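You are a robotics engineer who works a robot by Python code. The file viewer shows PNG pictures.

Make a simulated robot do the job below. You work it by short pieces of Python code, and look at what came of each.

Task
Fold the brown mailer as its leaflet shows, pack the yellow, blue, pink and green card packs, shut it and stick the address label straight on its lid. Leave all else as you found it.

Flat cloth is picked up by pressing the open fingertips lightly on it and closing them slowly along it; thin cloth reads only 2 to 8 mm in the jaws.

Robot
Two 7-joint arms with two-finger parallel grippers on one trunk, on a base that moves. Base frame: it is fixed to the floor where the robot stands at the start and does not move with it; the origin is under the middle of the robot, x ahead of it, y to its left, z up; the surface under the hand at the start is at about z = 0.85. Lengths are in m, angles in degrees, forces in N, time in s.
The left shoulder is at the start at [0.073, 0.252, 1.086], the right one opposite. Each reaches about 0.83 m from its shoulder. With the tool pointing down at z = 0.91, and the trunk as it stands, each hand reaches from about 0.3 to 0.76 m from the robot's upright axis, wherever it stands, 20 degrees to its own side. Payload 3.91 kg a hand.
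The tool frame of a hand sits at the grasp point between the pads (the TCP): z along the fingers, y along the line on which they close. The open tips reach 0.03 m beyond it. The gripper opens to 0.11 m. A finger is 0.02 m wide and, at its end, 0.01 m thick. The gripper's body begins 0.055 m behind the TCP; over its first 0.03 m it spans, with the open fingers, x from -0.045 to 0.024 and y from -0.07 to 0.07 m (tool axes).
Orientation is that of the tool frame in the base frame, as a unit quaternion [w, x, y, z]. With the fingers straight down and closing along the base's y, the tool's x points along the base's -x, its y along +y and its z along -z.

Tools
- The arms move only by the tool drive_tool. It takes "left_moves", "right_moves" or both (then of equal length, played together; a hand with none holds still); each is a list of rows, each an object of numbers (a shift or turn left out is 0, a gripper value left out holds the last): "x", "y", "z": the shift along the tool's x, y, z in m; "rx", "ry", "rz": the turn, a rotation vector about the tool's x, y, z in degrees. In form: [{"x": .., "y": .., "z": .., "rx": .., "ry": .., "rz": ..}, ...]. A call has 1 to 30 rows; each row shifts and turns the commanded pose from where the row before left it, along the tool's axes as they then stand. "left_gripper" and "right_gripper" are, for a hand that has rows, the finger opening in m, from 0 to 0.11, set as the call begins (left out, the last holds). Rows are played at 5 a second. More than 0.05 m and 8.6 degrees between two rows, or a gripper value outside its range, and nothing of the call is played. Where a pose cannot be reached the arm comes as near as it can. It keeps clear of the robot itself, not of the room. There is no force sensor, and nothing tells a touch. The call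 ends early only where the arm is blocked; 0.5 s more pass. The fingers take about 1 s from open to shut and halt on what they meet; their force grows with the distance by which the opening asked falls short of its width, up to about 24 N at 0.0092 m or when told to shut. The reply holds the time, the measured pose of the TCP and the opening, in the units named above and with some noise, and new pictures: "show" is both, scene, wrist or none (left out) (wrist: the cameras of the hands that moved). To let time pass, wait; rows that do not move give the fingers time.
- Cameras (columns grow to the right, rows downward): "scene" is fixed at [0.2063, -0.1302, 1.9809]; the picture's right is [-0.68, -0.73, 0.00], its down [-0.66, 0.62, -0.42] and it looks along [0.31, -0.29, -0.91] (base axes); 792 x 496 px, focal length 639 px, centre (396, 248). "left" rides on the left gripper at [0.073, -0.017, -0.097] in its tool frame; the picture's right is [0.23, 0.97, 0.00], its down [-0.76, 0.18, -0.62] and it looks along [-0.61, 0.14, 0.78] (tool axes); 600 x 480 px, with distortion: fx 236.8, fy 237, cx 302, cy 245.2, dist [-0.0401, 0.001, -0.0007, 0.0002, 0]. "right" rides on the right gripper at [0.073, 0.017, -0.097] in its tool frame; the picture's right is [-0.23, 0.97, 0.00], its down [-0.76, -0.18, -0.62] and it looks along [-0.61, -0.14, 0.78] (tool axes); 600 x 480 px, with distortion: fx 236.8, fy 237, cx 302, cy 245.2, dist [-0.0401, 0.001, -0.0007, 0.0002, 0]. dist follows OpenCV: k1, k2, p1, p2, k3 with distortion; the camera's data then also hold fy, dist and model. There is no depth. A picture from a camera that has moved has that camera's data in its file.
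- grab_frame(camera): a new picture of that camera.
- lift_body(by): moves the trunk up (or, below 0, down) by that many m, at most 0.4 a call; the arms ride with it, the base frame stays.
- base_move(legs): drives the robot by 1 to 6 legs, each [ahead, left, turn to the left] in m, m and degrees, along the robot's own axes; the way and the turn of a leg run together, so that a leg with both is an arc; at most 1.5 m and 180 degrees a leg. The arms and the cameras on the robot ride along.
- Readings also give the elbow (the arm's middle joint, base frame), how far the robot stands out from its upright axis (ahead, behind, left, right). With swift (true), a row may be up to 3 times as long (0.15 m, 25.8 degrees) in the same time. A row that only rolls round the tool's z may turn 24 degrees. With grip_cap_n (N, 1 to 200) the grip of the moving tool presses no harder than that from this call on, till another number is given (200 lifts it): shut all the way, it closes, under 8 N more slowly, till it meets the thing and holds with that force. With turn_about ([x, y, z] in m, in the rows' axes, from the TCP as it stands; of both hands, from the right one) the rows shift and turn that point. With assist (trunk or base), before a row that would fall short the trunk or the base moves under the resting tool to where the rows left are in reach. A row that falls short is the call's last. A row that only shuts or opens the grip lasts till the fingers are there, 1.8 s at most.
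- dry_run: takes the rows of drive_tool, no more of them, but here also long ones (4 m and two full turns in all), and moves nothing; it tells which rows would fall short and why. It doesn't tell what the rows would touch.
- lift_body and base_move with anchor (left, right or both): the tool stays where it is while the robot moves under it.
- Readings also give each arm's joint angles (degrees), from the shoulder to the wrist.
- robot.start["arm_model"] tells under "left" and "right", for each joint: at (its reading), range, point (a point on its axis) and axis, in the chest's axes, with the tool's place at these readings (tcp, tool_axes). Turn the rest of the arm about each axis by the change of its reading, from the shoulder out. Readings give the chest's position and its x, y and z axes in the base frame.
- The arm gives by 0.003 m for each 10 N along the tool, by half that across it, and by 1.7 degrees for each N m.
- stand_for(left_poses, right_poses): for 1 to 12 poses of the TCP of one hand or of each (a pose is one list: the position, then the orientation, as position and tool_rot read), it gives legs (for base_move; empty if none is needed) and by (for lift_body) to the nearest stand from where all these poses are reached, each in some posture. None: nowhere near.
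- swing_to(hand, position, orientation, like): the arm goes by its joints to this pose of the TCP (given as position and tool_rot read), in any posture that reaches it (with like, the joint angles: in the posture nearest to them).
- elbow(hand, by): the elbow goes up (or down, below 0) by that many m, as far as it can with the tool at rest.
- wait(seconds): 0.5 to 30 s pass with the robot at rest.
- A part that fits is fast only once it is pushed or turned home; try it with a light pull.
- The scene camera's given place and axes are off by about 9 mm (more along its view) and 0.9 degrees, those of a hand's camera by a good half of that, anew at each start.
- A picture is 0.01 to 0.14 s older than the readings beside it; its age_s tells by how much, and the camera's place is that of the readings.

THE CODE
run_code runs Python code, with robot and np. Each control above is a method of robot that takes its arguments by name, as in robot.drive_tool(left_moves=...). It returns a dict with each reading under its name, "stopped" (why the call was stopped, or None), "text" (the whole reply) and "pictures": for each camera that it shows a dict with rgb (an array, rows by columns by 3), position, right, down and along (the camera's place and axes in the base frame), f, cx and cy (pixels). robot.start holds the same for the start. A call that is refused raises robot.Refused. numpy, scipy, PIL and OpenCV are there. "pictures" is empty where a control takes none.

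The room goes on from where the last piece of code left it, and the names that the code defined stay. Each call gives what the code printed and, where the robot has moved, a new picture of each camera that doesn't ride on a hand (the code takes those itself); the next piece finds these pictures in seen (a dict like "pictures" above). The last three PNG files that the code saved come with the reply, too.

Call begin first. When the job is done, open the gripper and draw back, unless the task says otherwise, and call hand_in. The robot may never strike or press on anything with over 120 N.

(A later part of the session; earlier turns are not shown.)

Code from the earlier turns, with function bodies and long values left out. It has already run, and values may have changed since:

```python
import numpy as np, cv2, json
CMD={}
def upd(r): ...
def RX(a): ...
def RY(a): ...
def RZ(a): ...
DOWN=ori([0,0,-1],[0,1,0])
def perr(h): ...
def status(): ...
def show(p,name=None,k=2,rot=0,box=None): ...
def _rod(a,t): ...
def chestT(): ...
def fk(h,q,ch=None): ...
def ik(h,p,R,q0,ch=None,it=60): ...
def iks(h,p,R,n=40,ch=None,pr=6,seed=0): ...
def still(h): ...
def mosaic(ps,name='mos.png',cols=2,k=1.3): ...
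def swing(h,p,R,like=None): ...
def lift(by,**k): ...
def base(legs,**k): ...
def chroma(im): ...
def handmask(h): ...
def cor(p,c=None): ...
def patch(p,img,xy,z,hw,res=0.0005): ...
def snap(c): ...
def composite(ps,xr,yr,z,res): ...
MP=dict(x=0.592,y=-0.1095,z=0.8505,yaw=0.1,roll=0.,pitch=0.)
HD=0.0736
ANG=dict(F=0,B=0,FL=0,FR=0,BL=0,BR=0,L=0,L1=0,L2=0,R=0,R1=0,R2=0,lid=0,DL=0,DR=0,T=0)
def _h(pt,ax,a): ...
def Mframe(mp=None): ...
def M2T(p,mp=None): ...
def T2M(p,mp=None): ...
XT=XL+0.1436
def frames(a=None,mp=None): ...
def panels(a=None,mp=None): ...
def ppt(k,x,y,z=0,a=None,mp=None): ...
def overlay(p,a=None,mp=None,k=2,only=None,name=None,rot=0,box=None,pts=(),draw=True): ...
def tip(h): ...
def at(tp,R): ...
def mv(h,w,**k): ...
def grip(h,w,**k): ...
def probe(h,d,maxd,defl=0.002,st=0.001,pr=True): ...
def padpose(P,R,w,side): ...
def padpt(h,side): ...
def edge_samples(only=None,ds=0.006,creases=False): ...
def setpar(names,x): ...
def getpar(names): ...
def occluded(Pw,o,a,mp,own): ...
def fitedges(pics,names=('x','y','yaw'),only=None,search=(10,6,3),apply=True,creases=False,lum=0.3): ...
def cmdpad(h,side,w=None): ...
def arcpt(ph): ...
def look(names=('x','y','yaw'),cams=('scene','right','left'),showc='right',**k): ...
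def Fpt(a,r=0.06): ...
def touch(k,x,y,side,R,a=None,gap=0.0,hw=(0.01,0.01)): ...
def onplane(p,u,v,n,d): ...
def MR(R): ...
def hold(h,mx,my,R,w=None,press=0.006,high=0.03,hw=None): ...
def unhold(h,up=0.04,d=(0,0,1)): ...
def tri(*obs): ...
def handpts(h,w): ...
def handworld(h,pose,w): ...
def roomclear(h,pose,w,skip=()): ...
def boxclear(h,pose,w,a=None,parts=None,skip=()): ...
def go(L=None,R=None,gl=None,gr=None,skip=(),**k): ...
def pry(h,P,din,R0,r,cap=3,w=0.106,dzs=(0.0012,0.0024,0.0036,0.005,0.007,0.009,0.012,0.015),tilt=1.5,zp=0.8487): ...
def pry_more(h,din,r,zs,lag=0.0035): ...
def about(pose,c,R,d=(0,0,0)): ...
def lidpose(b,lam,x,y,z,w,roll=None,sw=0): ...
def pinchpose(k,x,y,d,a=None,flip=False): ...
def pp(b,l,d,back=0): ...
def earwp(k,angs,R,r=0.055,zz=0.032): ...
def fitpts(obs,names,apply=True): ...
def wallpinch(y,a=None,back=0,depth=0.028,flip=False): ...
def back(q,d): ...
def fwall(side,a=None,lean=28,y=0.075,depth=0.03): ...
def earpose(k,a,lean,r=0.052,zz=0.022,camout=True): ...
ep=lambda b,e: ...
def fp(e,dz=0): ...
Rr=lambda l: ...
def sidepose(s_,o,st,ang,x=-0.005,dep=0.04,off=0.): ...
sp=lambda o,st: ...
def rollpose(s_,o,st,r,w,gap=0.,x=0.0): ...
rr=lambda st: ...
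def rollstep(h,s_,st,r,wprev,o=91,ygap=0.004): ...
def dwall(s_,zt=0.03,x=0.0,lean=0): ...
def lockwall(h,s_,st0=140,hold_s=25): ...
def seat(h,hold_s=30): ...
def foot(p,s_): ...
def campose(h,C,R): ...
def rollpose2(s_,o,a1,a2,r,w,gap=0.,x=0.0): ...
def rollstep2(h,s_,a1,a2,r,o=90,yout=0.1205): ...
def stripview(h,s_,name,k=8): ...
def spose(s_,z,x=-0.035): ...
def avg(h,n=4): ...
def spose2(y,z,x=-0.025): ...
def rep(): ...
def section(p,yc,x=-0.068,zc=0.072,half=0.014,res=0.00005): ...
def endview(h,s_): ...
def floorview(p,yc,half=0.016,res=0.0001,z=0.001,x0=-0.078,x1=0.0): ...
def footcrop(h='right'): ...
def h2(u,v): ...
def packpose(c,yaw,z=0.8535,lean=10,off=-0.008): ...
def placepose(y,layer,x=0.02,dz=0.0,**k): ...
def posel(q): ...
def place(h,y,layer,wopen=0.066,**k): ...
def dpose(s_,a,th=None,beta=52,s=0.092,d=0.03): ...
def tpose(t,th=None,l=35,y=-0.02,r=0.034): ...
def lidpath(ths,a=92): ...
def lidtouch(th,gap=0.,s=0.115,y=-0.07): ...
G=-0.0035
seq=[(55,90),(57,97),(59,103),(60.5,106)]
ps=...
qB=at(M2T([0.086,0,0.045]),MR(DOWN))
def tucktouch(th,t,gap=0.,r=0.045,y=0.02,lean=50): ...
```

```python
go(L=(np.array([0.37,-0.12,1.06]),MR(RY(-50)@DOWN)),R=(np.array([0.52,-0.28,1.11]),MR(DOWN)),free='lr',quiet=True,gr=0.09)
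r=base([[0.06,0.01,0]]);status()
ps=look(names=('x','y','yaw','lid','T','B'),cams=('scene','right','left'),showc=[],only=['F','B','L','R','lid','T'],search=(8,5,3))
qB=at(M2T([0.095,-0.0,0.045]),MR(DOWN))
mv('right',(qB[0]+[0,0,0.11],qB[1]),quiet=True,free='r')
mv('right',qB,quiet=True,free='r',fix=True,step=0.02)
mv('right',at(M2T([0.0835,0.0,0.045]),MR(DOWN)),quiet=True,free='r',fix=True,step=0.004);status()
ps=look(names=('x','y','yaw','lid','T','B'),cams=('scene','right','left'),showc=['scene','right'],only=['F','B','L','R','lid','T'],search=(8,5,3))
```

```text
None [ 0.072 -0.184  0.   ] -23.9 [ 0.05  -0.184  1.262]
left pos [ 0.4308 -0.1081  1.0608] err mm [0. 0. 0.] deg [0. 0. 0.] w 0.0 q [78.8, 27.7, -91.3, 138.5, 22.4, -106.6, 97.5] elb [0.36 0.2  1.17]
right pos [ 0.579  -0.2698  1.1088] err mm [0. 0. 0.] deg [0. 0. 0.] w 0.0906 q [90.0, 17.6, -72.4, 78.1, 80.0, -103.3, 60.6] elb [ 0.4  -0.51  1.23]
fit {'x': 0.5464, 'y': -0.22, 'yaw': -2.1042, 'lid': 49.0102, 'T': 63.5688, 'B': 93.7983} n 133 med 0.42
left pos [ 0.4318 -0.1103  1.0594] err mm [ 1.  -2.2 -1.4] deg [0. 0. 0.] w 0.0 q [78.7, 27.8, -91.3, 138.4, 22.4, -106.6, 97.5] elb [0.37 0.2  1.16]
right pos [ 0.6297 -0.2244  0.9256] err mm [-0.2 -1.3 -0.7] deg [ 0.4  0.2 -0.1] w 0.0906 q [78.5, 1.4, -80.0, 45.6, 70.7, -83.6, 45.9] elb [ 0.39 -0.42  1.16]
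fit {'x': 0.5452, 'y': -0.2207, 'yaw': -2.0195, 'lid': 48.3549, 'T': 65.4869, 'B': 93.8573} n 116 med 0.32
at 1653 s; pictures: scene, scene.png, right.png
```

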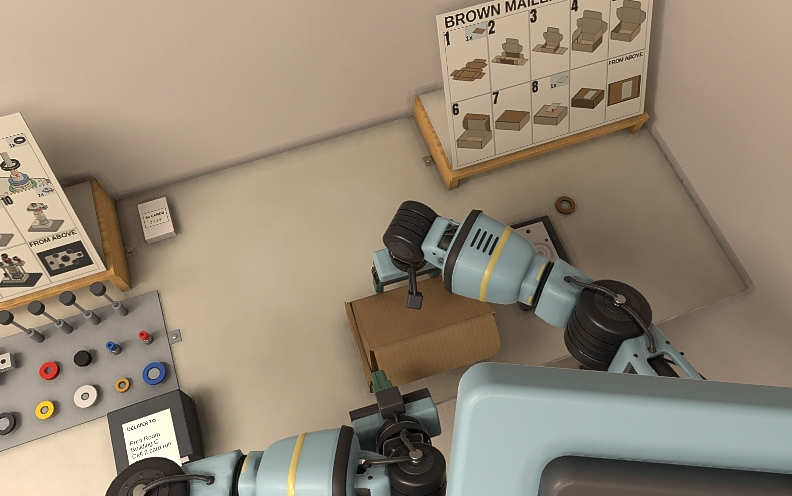

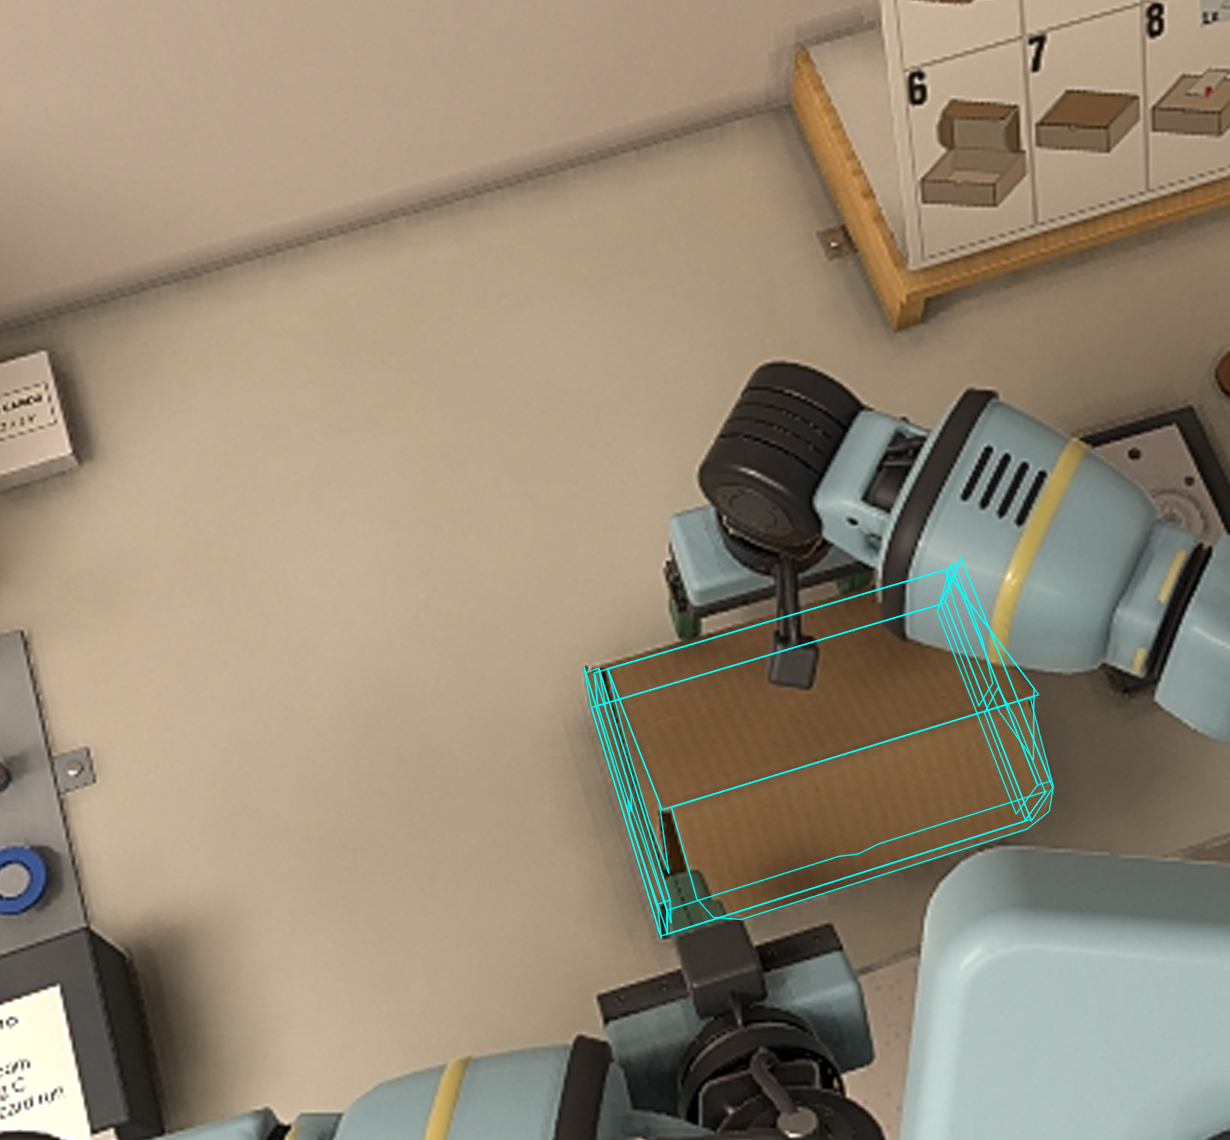

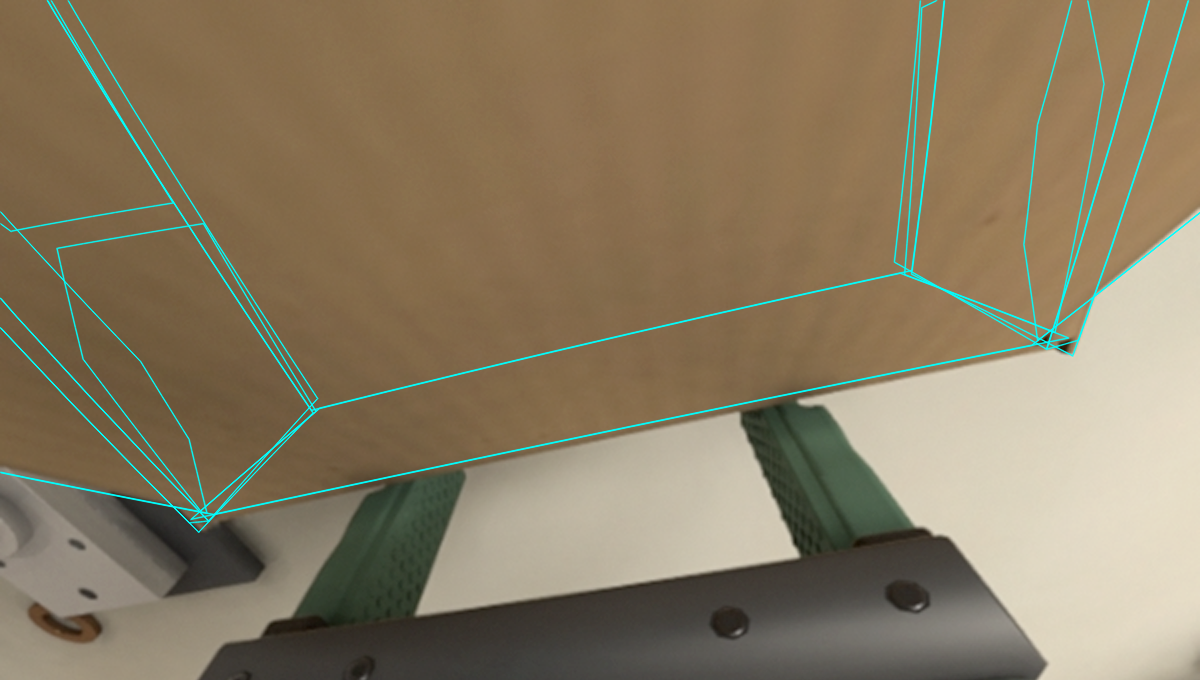

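```python
ANG.update(B=92.5,lid=49.7)
TK=dict(r=0.042,y=0.005,lean=52)
mv('left',tucktouch(52.2,65.5,0.02,**TK),quiet=True,free='l',fix=True,step=0.02)
G=-0.003
seq=[(52.5,66,0.0),(54,75,-0.001),(55.5,85,-0.002),(57,95,G),(58.5,102,G),(59.5,105,G)]
mv('left',[tucktouch(a,b,g,**TK) for a,b,g in seq],quiet=True,step=0.008);status()
ANG.update(lid=56.5,T=103)
ps=look(names=('x','y','yaw','lid','T'),cams=('scene','right','left'),showc=['scene','left'],only=['F','B','L','R','lid','T'],search=(10,5,3))
print('tuck tip',T2M(ppt('T',XT+0.0676,0)).round(4),'front top',T2M(ppt('F',-HD-0.071,0.05)).round(4))
overlay(ps['left'],draw=False,name='l5.png')
```

```text
left pos [ 0.4548 -0.2112  0.9765] err mm [-0.7  1.3 -0.1] deg [-0.3  0.   0.3] w 0.0 q [72.5, 9.6, -99.9, 114.7, 11.7, -101.0, 101.7] elb [0.37 0.09 1.12]
right pos [ 0.6309 -0.2242  0.9263] err mm [ 1.  -1.1  0. ] deg [ 0.3  0.1 -0. ] w 0.0906 q [78.6, 1.4, -80.1, 45.7, 70.5, -83.6, 46.0] elb [ 0.39 -0.41  1.16]
fit {'x': 0.5457, 'y': -0.2206, 'yaw': -2.5702, 'lid': 58.1863, 'T': 107.0372} n 197 med 0.45
tuck tip [-0.0692 -0.      0.0782] front top [-0.0759  0.05    0.071 ]
at 1658 s; pictures: scene, scene.png, left.png, l5.png
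```

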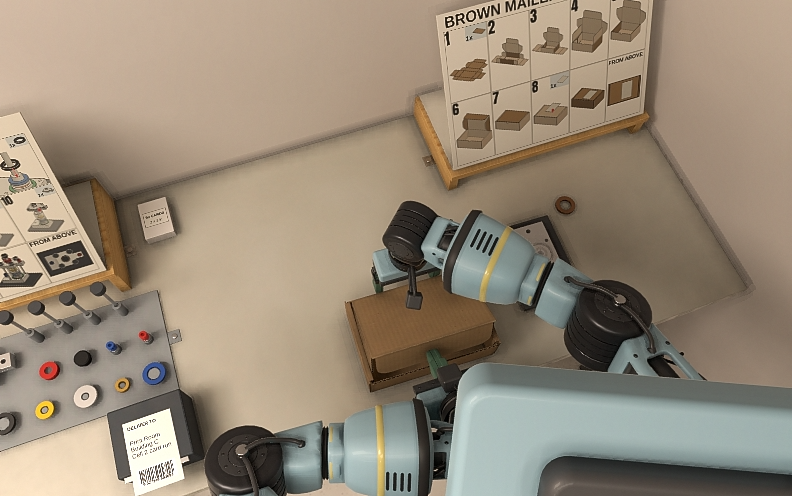

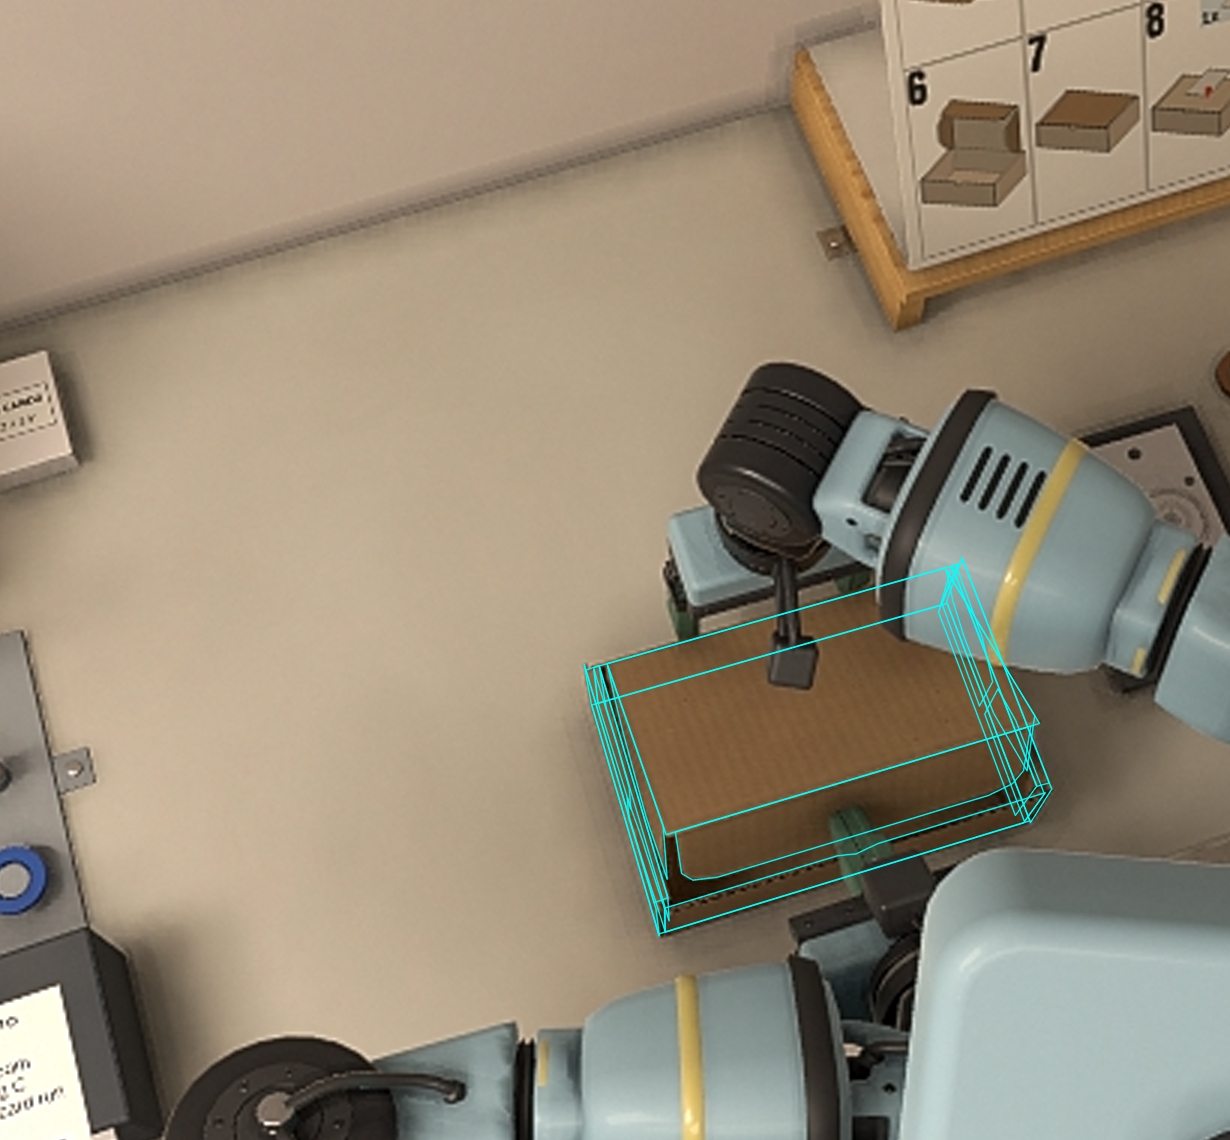

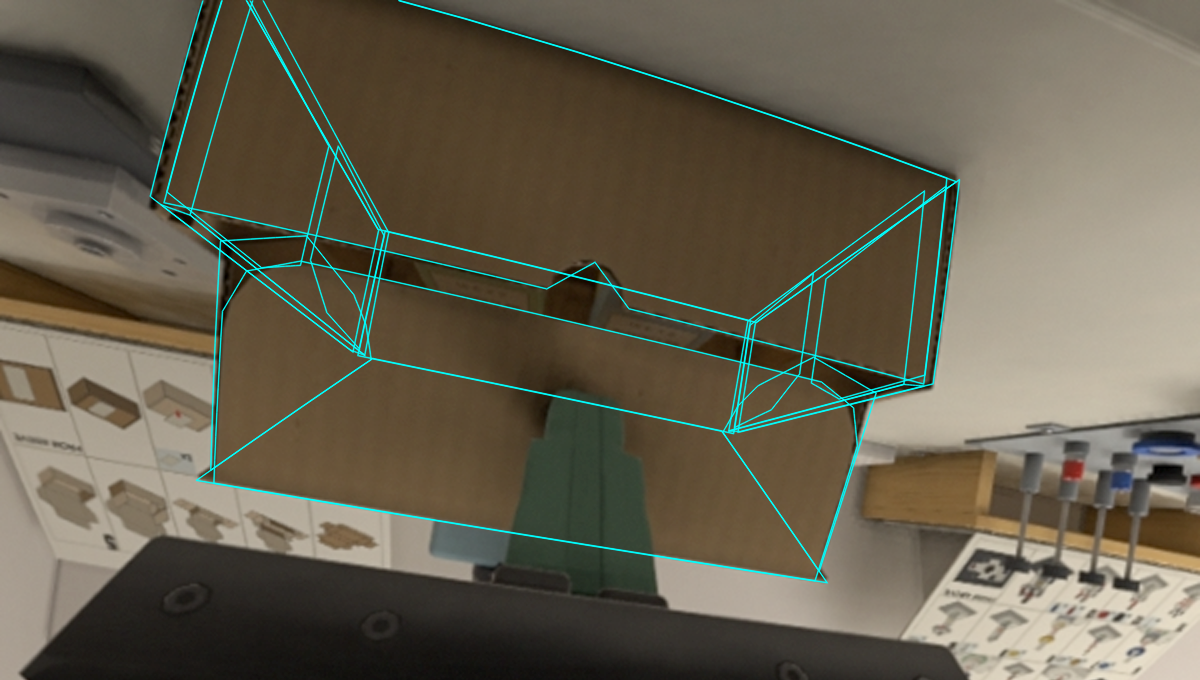

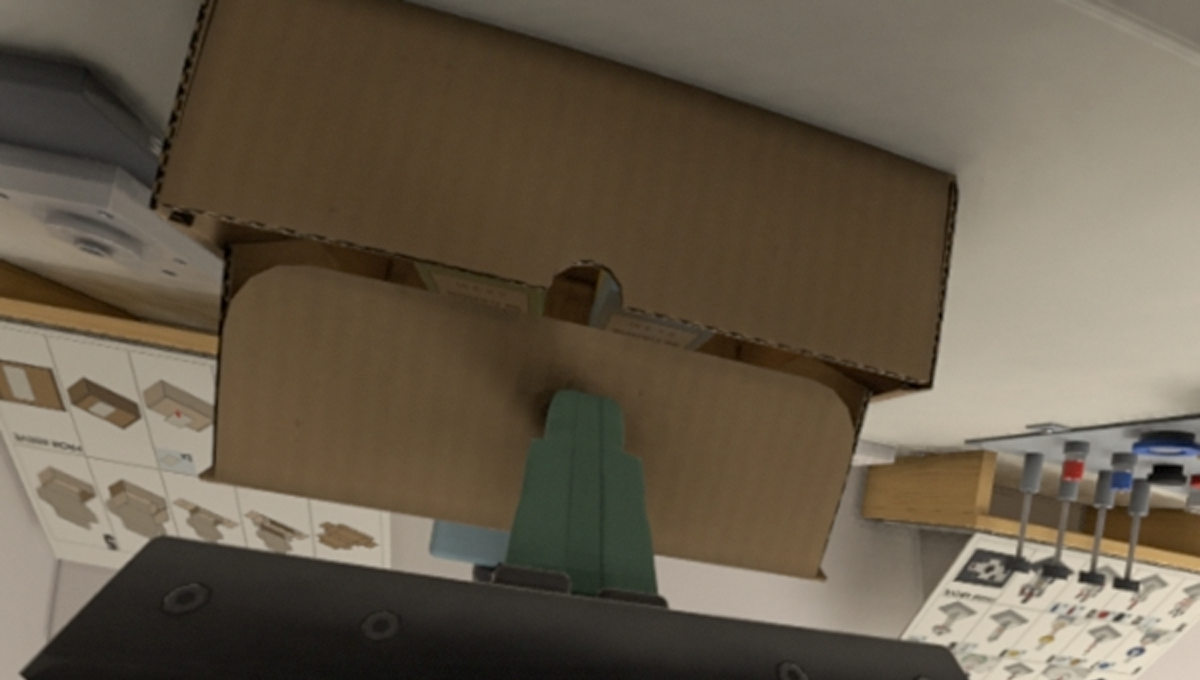

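```python
import inspect
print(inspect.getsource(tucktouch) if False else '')
status()
print(MP, ANG, G, TK)
mv('left',[tucktouch(th,104,G,**TK) for th in (62,64,66)],step=.008)
status()
p=snap('scene'); pl=snap('left')
overlay(pl,draw=False,k=2,name='l.png')
```

```text
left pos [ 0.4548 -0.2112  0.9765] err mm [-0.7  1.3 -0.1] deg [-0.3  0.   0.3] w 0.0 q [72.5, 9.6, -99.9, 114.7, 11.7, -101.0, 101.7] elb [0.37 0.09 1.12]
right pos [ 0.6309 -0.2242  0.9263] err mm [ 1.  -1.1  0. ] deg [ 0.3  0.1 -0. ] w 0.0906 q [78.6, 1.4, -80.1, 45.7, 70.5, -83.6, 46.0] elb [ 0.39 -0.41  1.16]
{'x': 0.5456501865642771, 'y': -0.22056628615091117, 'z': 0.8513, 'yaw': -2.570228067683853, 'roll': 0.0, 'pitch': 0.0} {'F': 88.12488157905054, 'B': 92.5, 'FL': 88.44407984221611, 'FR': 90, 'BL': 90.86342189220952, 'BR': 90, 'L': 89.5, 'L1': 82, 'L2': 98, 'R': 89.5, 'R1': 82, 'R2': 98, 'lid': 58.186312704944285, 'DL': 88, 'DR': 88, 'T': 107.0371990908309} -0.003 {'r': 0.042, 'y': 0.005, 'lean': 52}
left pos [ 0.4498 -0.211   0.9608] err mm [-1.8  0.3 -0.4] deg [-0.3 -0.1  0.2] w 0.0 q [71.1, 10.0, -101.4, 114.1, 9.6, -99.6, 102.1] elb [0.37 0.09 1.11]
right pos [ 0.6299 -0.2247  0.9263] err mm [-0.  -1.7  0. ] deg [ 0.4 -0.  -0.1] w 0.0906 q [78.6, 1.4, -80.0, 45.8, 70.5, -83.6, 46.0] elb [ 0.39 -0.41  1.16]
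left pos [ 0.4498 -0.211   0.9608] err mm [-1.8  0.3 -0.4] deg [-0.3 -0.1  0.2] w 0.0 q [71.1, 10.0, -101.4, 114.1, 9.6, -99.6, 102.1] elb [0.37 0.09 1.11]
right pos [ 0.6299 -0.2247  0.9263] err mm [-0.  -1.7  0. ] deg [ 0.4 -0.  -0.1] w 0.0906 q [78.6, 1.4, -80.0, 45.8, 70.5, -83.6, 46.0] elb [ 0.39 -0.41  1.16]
at 1659 s; pictures: scene, l.png
```

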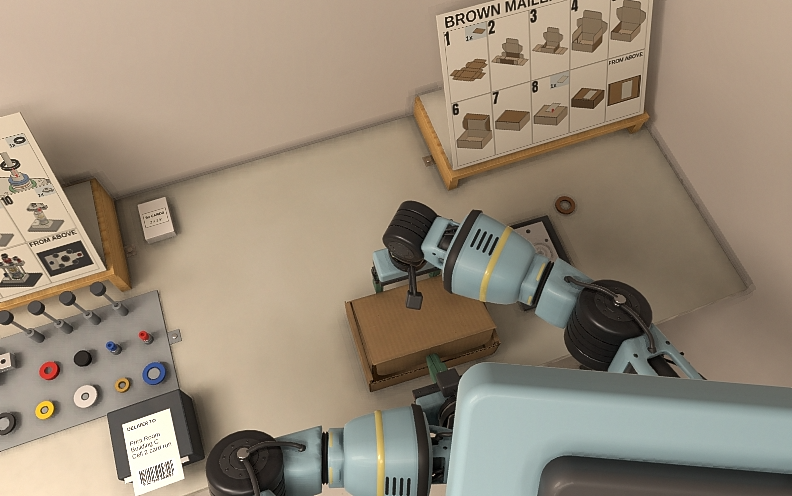

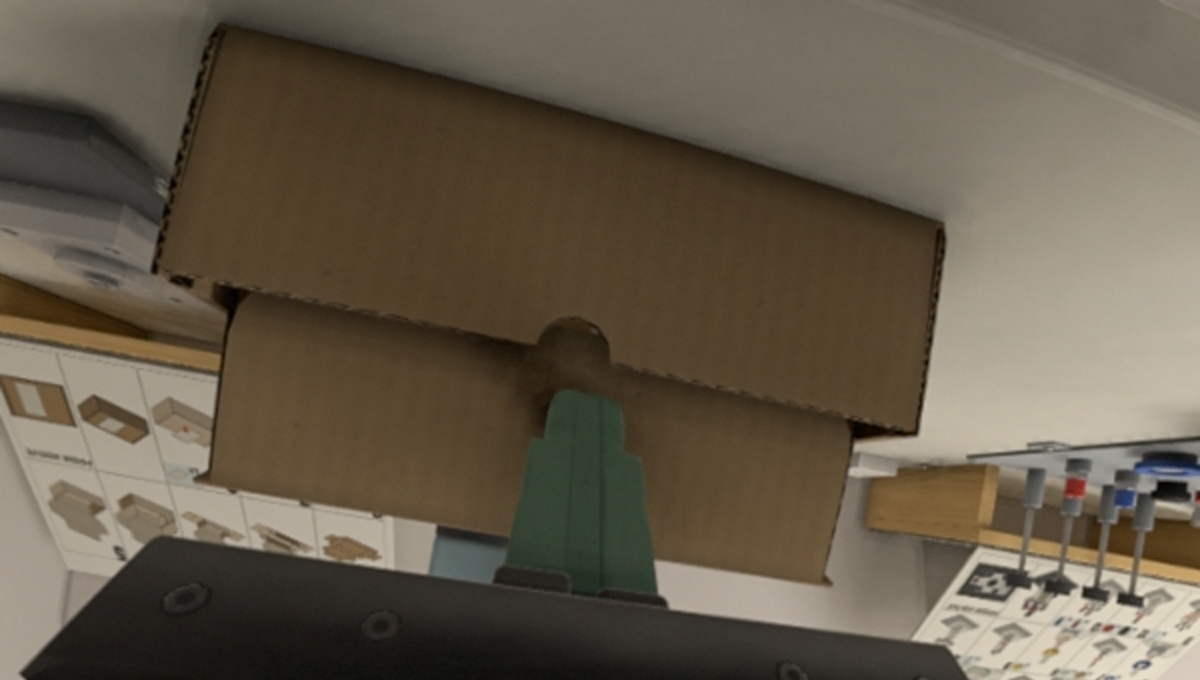

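```python
mv('left',[tucktouch(th,103,G,**TK) for th in (68,)],step=.008)
ANG['lid']=66; ANG['T']=104
try:
    look(['lid','T'],['scene','left'],None,only=['F','B','L','R','lid','T'],search=(8,5,3))
except Exception as e:
    print('err',e)
print(MP,ANG)
pl=snap('left'); overlay(pl,draw=True,k=2,name='l.png')
print(T2M(tip('left')))
```

```text
left pos [ 0.4487 -0.2108  0.9553] err mm [-1.4  0.5 -1.2] deg [-0.3 -0.1  0.2] w 0.0 q [70.6, 10.1, -101.8, 113.9, 9.1, -99.4, 102.3] elb [0.37 0.09 1.11]
right pos [ 0.6299 -0.2247  0.9262] err mm [-0.  -1.7 -0.1] deg [ 0.4 -0.  -0.1] w 0.0906 q [78.6, 1.4, -80.0, 45.8, 70.5, -83.6, 46.0] elb [ 0.39 -0.41  1.16]
fit {'lid': 65.2909, 'T': 103.9496} n 177 med 0.52
err 'NoneType' object is not iterable
{'x': 0.5456501865642771, 'y': -0.22056628615091117, 'z': 0.8513, 'yaw': -2.570228067683853, 'roll': 0.0, 'pitch': 0.0} {'F': 88.12488157905054, 'B': 92.5, 'FL': 88.44407984221611, 'FR': 90, 'BL': 90.86342189220952, 'BR': 90, 'L': 89.5, 'L1': 82, 'L2': 98, 'R': 89.5, 'R1': 82, 'R2': 98, 'lid': 65.29093442268591, 'DL': 88, 'DR': 88, 'T': 103.94959941101781}
[-0.07357737  0.00535611  0.08557421]
at 1659 s; pictures: scene, l.png
```

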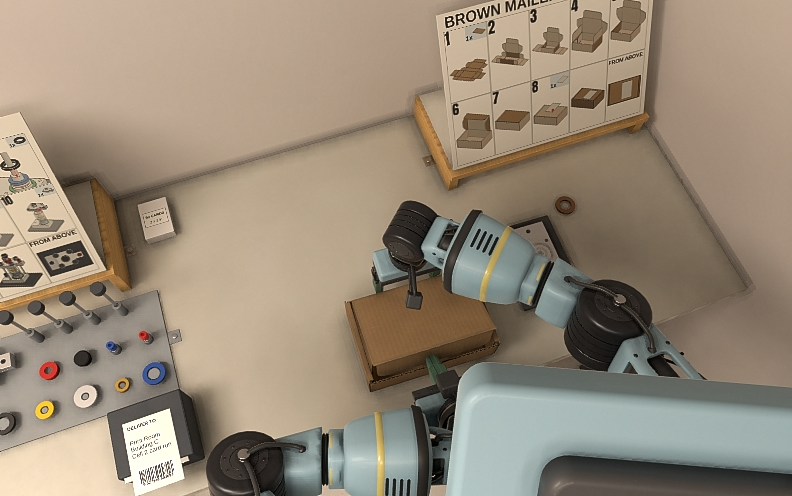

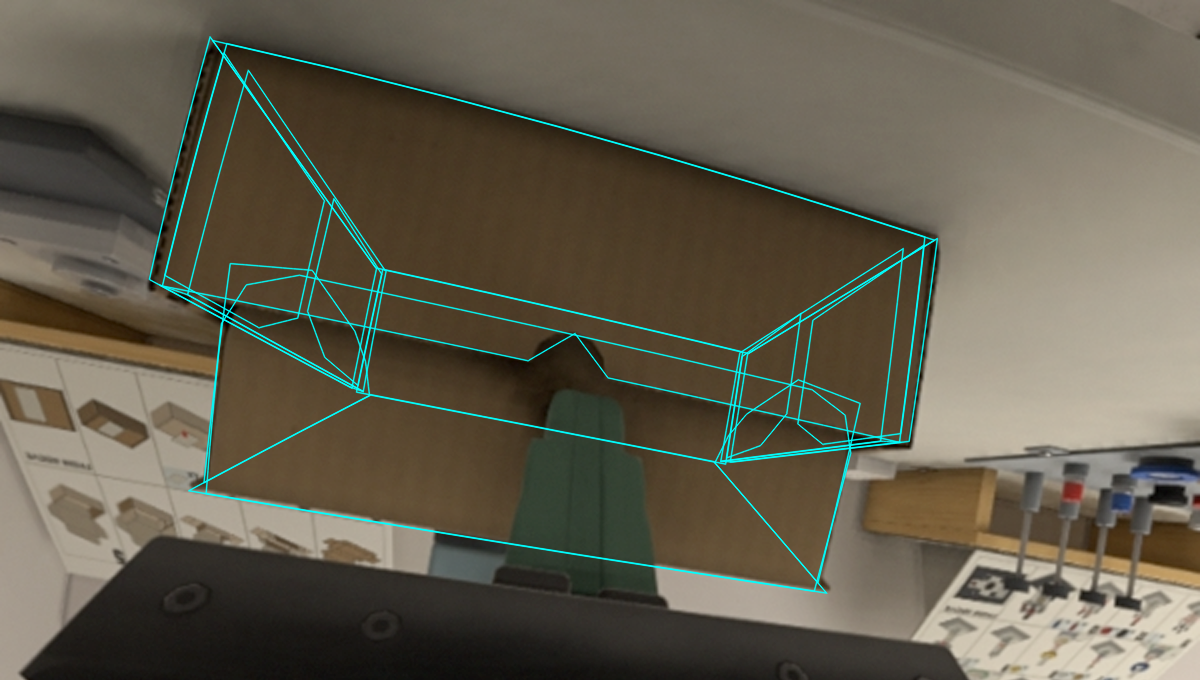

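```python
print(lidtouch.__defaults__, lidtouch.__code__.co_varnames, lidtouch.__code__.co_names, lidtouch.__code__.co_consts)
RL_=MR(RZ(90)@DOWN)
print(T2M(ppt('T',0.0676,0)) if False else '')
for th in (68,80,90):
    q=lidtouch(th,0.0)
    print(th,T2M(q[0]+q[1][:,2]*0.03))
p0,R0=CMD['right']
mv('right',(p0+np.array([0,0,0.125]),R0))
```

```text
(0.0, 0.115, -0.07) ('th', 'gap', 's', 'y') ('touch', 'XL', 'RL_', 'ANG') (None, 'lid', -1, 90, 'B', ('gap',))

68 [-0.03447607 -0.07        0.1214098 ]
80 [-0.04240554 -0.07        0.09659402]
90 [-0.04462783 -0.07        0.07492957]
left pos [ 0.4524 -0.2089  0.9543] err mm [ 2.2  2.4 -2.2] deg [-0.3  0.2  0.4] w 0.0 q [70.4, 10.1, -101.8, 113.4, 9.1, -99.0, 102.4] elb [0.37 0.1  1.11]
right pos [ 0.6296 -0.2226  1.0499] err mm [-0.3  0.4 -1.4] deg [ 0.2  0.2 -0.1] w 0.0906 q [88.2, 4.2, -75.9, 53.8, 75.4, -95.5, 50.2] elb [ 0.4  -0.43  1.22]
at 1661 s; pictures: scene
```

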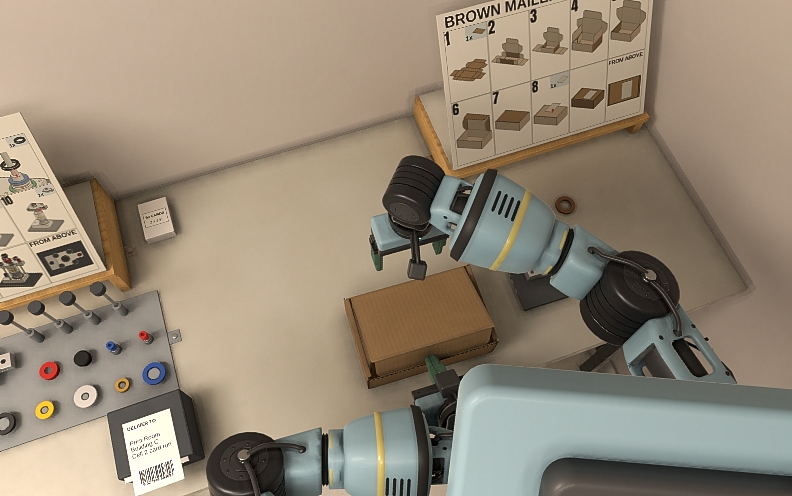

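```python
grip('right',0.0)
q1=lidtouch(68,0.03,0.11,-0.03)
print(T2M(tip('right')), T2M(q1[0]+q1[1][:,2]*0.03))
mv('right',q1)
look(['x','y','yaw','lid','T'],['scene','left'],[],only=['F','B','L','R','lid','T'],search=(8,5,3))
print(MP,ANG)
pl=snap('left'); overlay(pl,draw=True,k=2,name='l.png')
```

```text
[0.08378358 0.00194508 0.1688003 ] [-0.01860195 -0.03        0.14735229]
left pos [ 0.452  -0.2089  0.9555] err mm [ 1.8  2.3 -1. ] deg [-0.3  0.1  0.5] w 0.0 q [70.5, 10.1, -101.8, 113.4, 9.1, -99.0, 102.3] elb [0.37 0.1  1.11]
right pos [ 0.5259 -0.2503  1.0288] err mm [ 0.2 -0.6  0.1] deg [ 0.2  0.  -0.1] w 0.0001 q [85.1, 20.9, -81.4, 91.0, 79.3, -94.3, -18.3] elb [ 0.39 -0.53  1.2 ]
fit {'x': 0.5512, 'y': -0.2197, 'yaw': -2.9015, 'lid': 64.9979, 'T': 100.1289} n 179 med 0.51
{'x': 0.5511999890281105, 'y': -0.21965434134160913, 'z': 0.8513, 'yaw': -2.9014671007403794, 'roll': 0.0, 'pitch': 0.0} {'F': 88.12488157905054, 'B': 92.5, 'FL': 88.44407984221611, 'FR': 90, 'BL': 90.86342189220952, 'BR': 90, 'L': 89.5, 'L1': 82, 'L2': 98, 'R': 89.5, 'R1': 82, 'R2': 98, 'lid': 64.99786981115075, 'DL': 88, 'DR': 88, 'T': 100.12886338832945}
at 1665 s; pictures: scene, l.png
```

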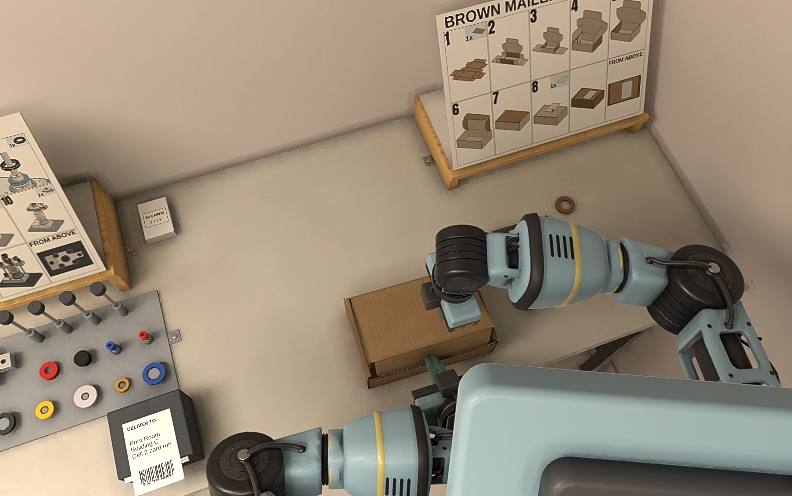

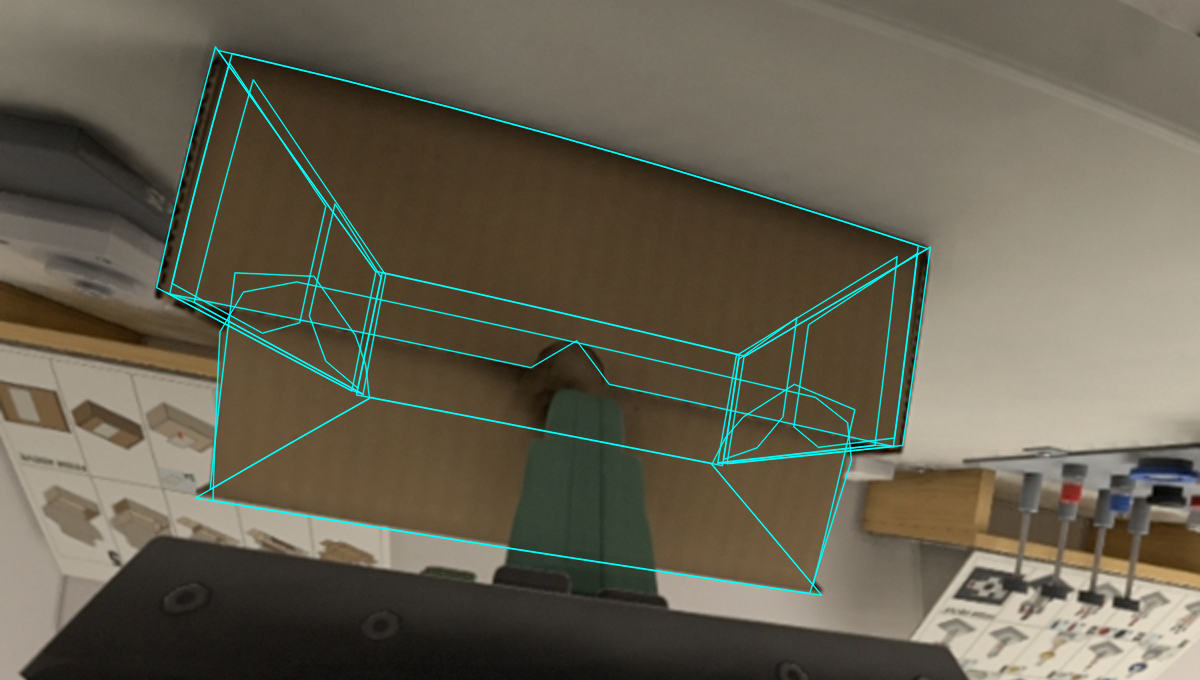

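```python
MP['x']=0.5485
mv('right',[lidtouch(68,0.008,0.11,-0.03),lidtouch(68,0.0,0.11,-0.03),lidtouch(70,0.0,0.11,-0.03)],step=.01)
pL,RLL=CMD['left']
mv('left',(pL+np.array([-0.02,0,0.003]),RLL),step=.006)
ANG['lid']=67.5
look(['x','y','yaw','lid','T'],['scene','left'],[],only=['F','B','L','R','lid','T'],search=(8,5,3))
print(MP,ANG)
pl=snap('left'); overlay(pl,draw=False,k=2,name='l.png')
```

```text
left pos [ 0.4502 -0.2092  0.9544] err mm [ 0.   2.1 -2.1] deg [-0.2  0.1  0.4] w 0.0 q [70.4, 10.1, -101.8, 113.4, 9.1, -99.0, 102.4] elb [0.37 0.1  1.1 ]
right pos [ 0.516  -0.2494  0.9974] err mm [ 0.5 -1.3  0.4] deg [ 0.3 -0.1 -0.2] w 0.0001 q [82.2, 21.3, -82.8, 92.6, 76.4, -91.9, -17.2] elb [ 0.38 -0.53  1.19]
left pos [ 0.4326 -0.2107  0.9591] err mm [ 2.4  0.6 -0.4] deg [-0.3  0.1  0.5] w 0.0 q [70.2, 9.2, -102.7, 116.2, 8.9, -102.6, 103.7] elb [0.37 0.09 1.1 ]
right pos [ 0.5146 -0.2501  0.9962] err mm [-0.9 -2.1 -0.8] deg [ 0.3 -0.   0. ] w 0.0001 q [82.2, 21.4, -82.8, 92.6, 76.5, -92.0, -17.2] elb [ 0.38 -0.53  1.18]
fit {'x': 0.5503, 'y': -0.2202, 'yaw': -2.7661, 'lid': 88.0398, 'T': 86.6564} n 183 med 0.39
{'x': 0.5503354380318668, 'y': -0.22018551058823832, 'z': 0.8513, 'yaw': -2.7661185419354974, 'roll': 0.0, 'pitch': 0.0} {'F': 88.12488157905054, 'B': 92.5, 'FL': 88.44407984221611, 'FR': 90, 'BL': 90.86342189220952, 'BR': 90, 'L': 89.5, 'L1': 82, 'L2': 98, 'R': 89.5, 'R1': 82, 'R2': 98, 'lid': 88.03981305720123, 'DL': 88, 'DR': 88, 'T': 86.65641325702299}
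at 1667 s; pictures: scene, l.png
```

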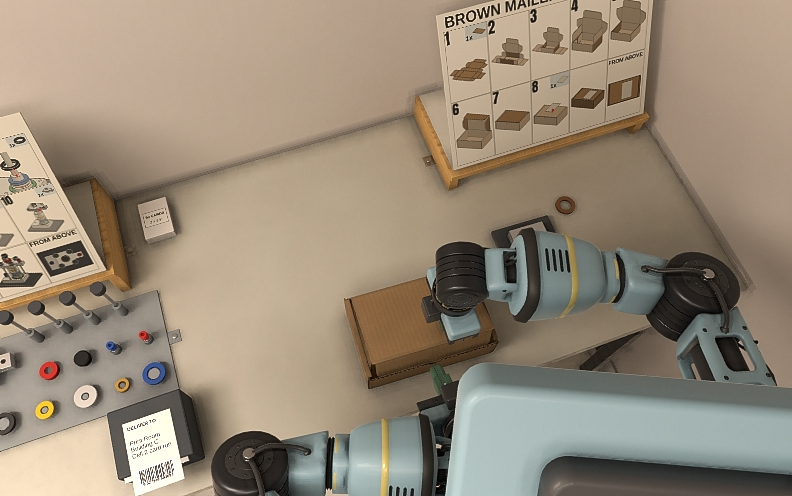

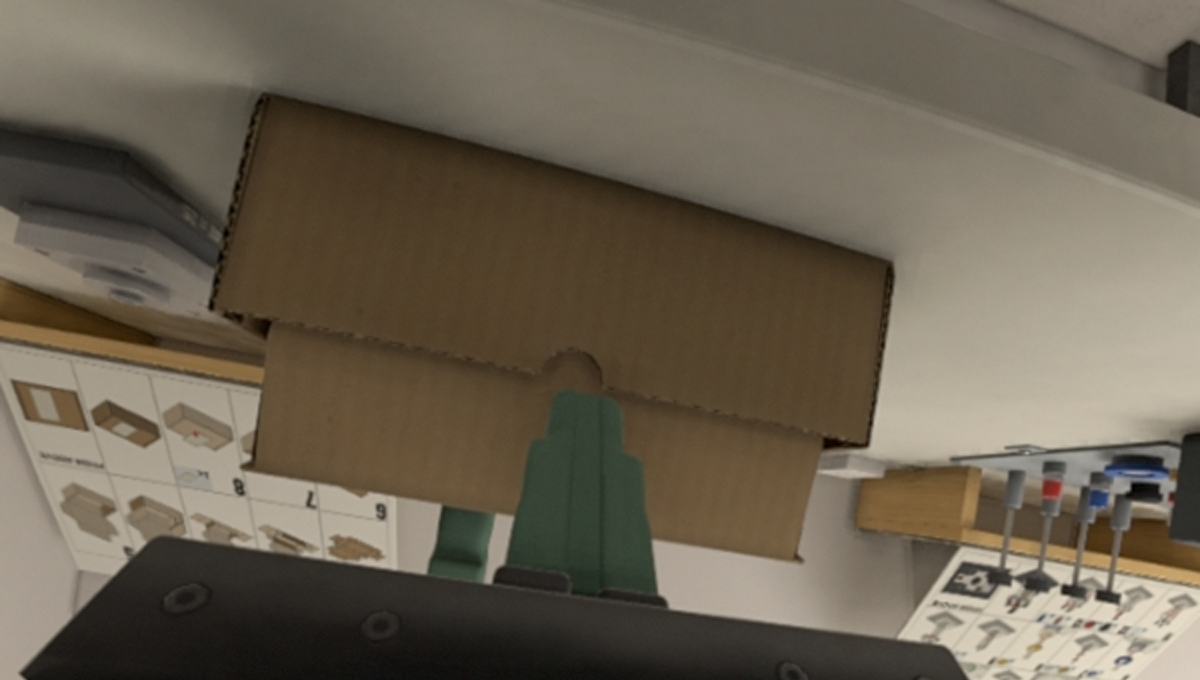

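```python
ANG['lid']=67.5; ANG['T']=98; MP['x']=0.549
mv('right',[lidtouch(th,0.0,0.11,-0.03) for th in (73,76,79,82)],step=.008)
pl=snap('left'); overlay(pl,draw=False,k=2,name='l.png')
```

```text
left pos [ 0.4325 -0.2106  0.959 ] err mm [ 2.4  0.7 -0.5] deg [-0.4 -0.1  0.3] w 0.0 q [70.2, 9.2, -102.7, 116.2, 8.8, -102.6, 103.8] elb [0.37 0.09 1.1 ]
right pos [ 0.5094 -0.2499  0.9757] err mm [ 0.  -1.6  2.8] deg [0.3 0.1 0. ] w 0.0001 q [80.0, 21.5, -84.0, 92.9, 74.5, -90.2, -16.8] elb [ 0.38 -0.53  1.17]
at 1669 s; pictures: scene, l.png
```

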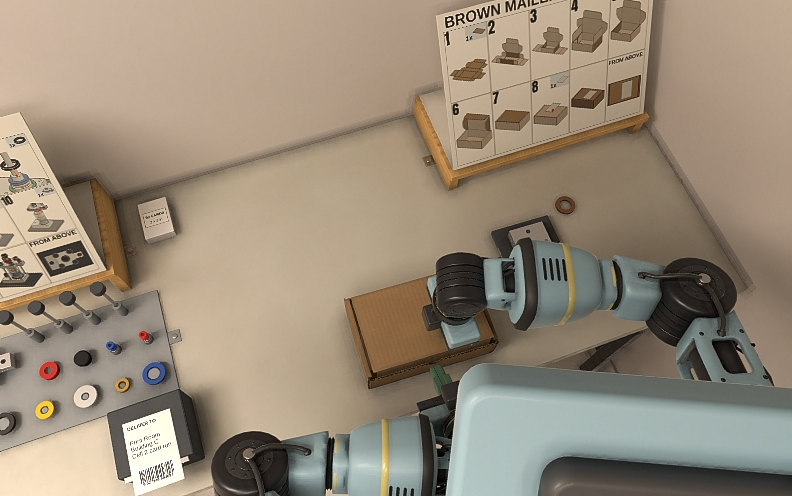

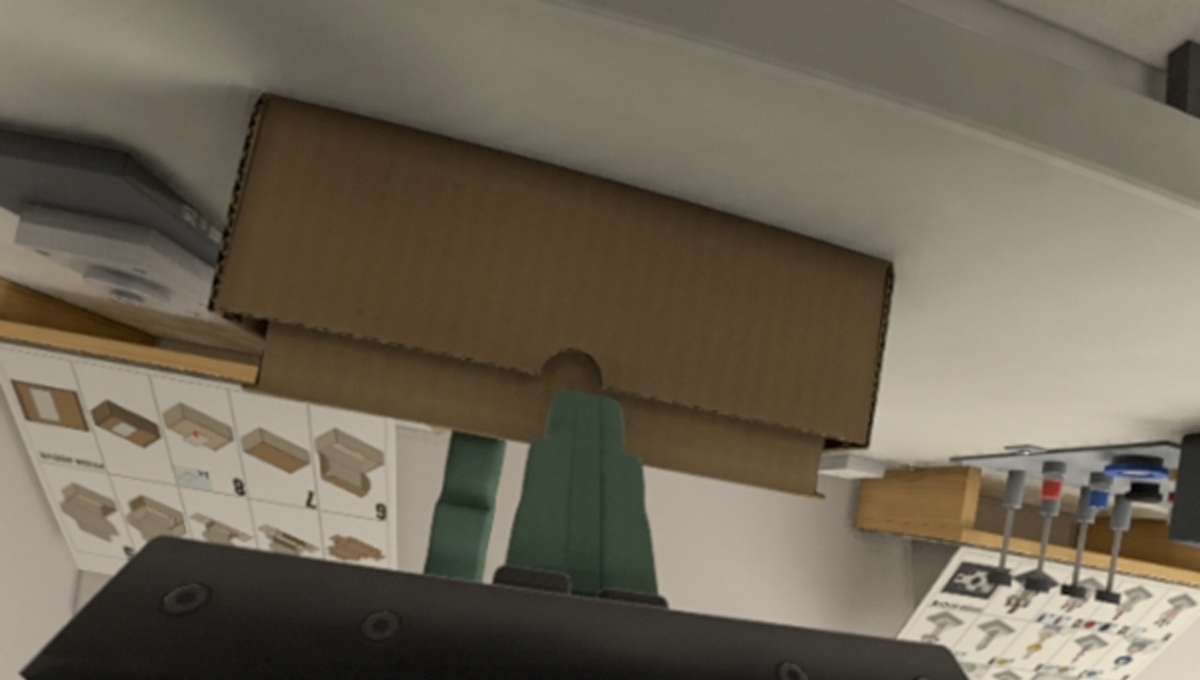

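```python
upd(robot.wait(seconds=0.5)); print(perr('right'))
for th in (84,86):
    mv('right',[lidtouch(th,0.0,0.11,-0.03)],step=.008,quiet=True)
    print(th,perr('right'),T2M(tip('right')))
pl=snap('left'); overlay(pl,draw=False,k=2,name='l.png')
```

```text
(array([ 0.00041341, -0.00176506,  0.00248823]), array([0.31832239, 0.0602333 , 0.01034826]))
84 (array([ 0.0003305 , -0.00274827,  0.00123467]), array([ 0.318657  ,  0.06029662, -0.18472   ])) [-0.03838765 -0.03256392  0.08870048]
86 (array([ 0.00033347, -0.00230225, -0.00119859]), array([ 0.318657  ,  0.06029662, -0.18472   ])) [-0.03883643 -0.03211828  0.08210048]
at 1670 s; pictures: scene, l.png
```

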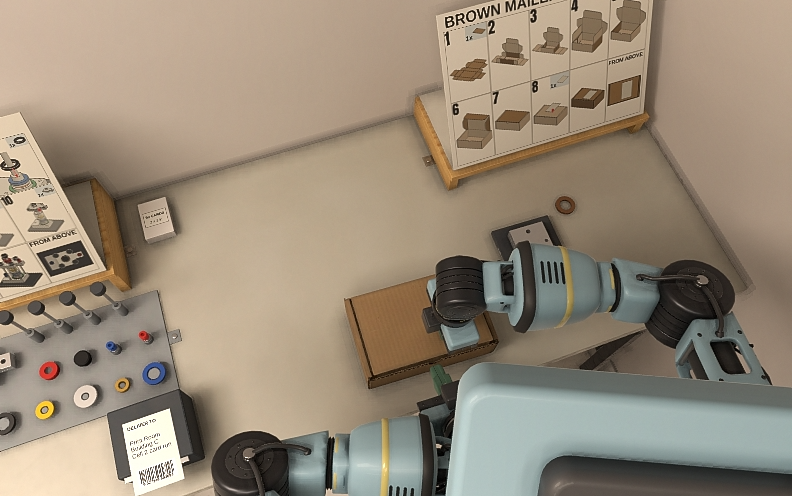

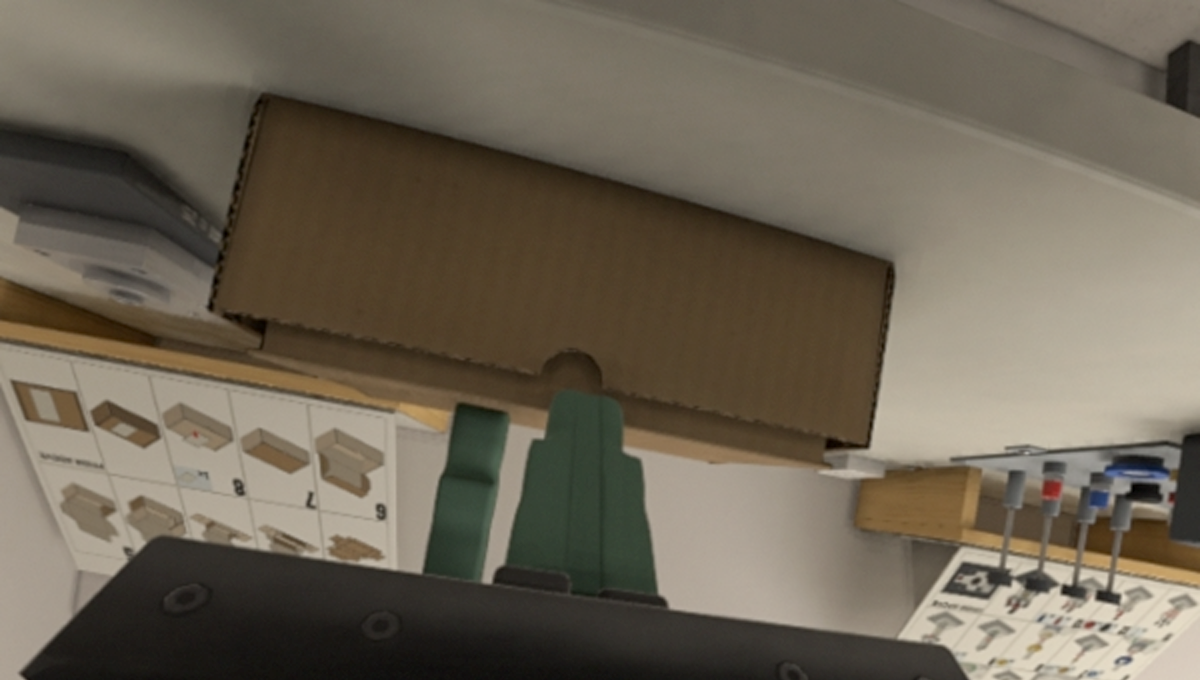

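```python
for th in (88,89.5,90.5):
    mv('right',[lidtouch(th,0.0,0.11,-0.03)],step=.008,quiet=True)
    print(th,np.round(perr('right')[0]*1000,1),np.round(perr('right')[1],2),T2M(tip('right')))
pl=snap('left'); overlay(pl,draw=False,k=2,name='l.png')
```

```text
88 [ 0.8 -2.5  0.3] [ 0.09 -0.06 -0.09] [-0.03854131 -0.03245517  0.07940006]
89.5 [ 1.  -0.9  1.1] [ 0.09 -0.06 -0.09] [-0.03850256 -0.03075561  0.07710006]
90.5 [-0.5 -1.6  1.7] [ 0.09 -0.06 -0.09] [-0.03997537 -0.03161049  0.07580006]
at 1672 s; pictures: scene, l.png
```

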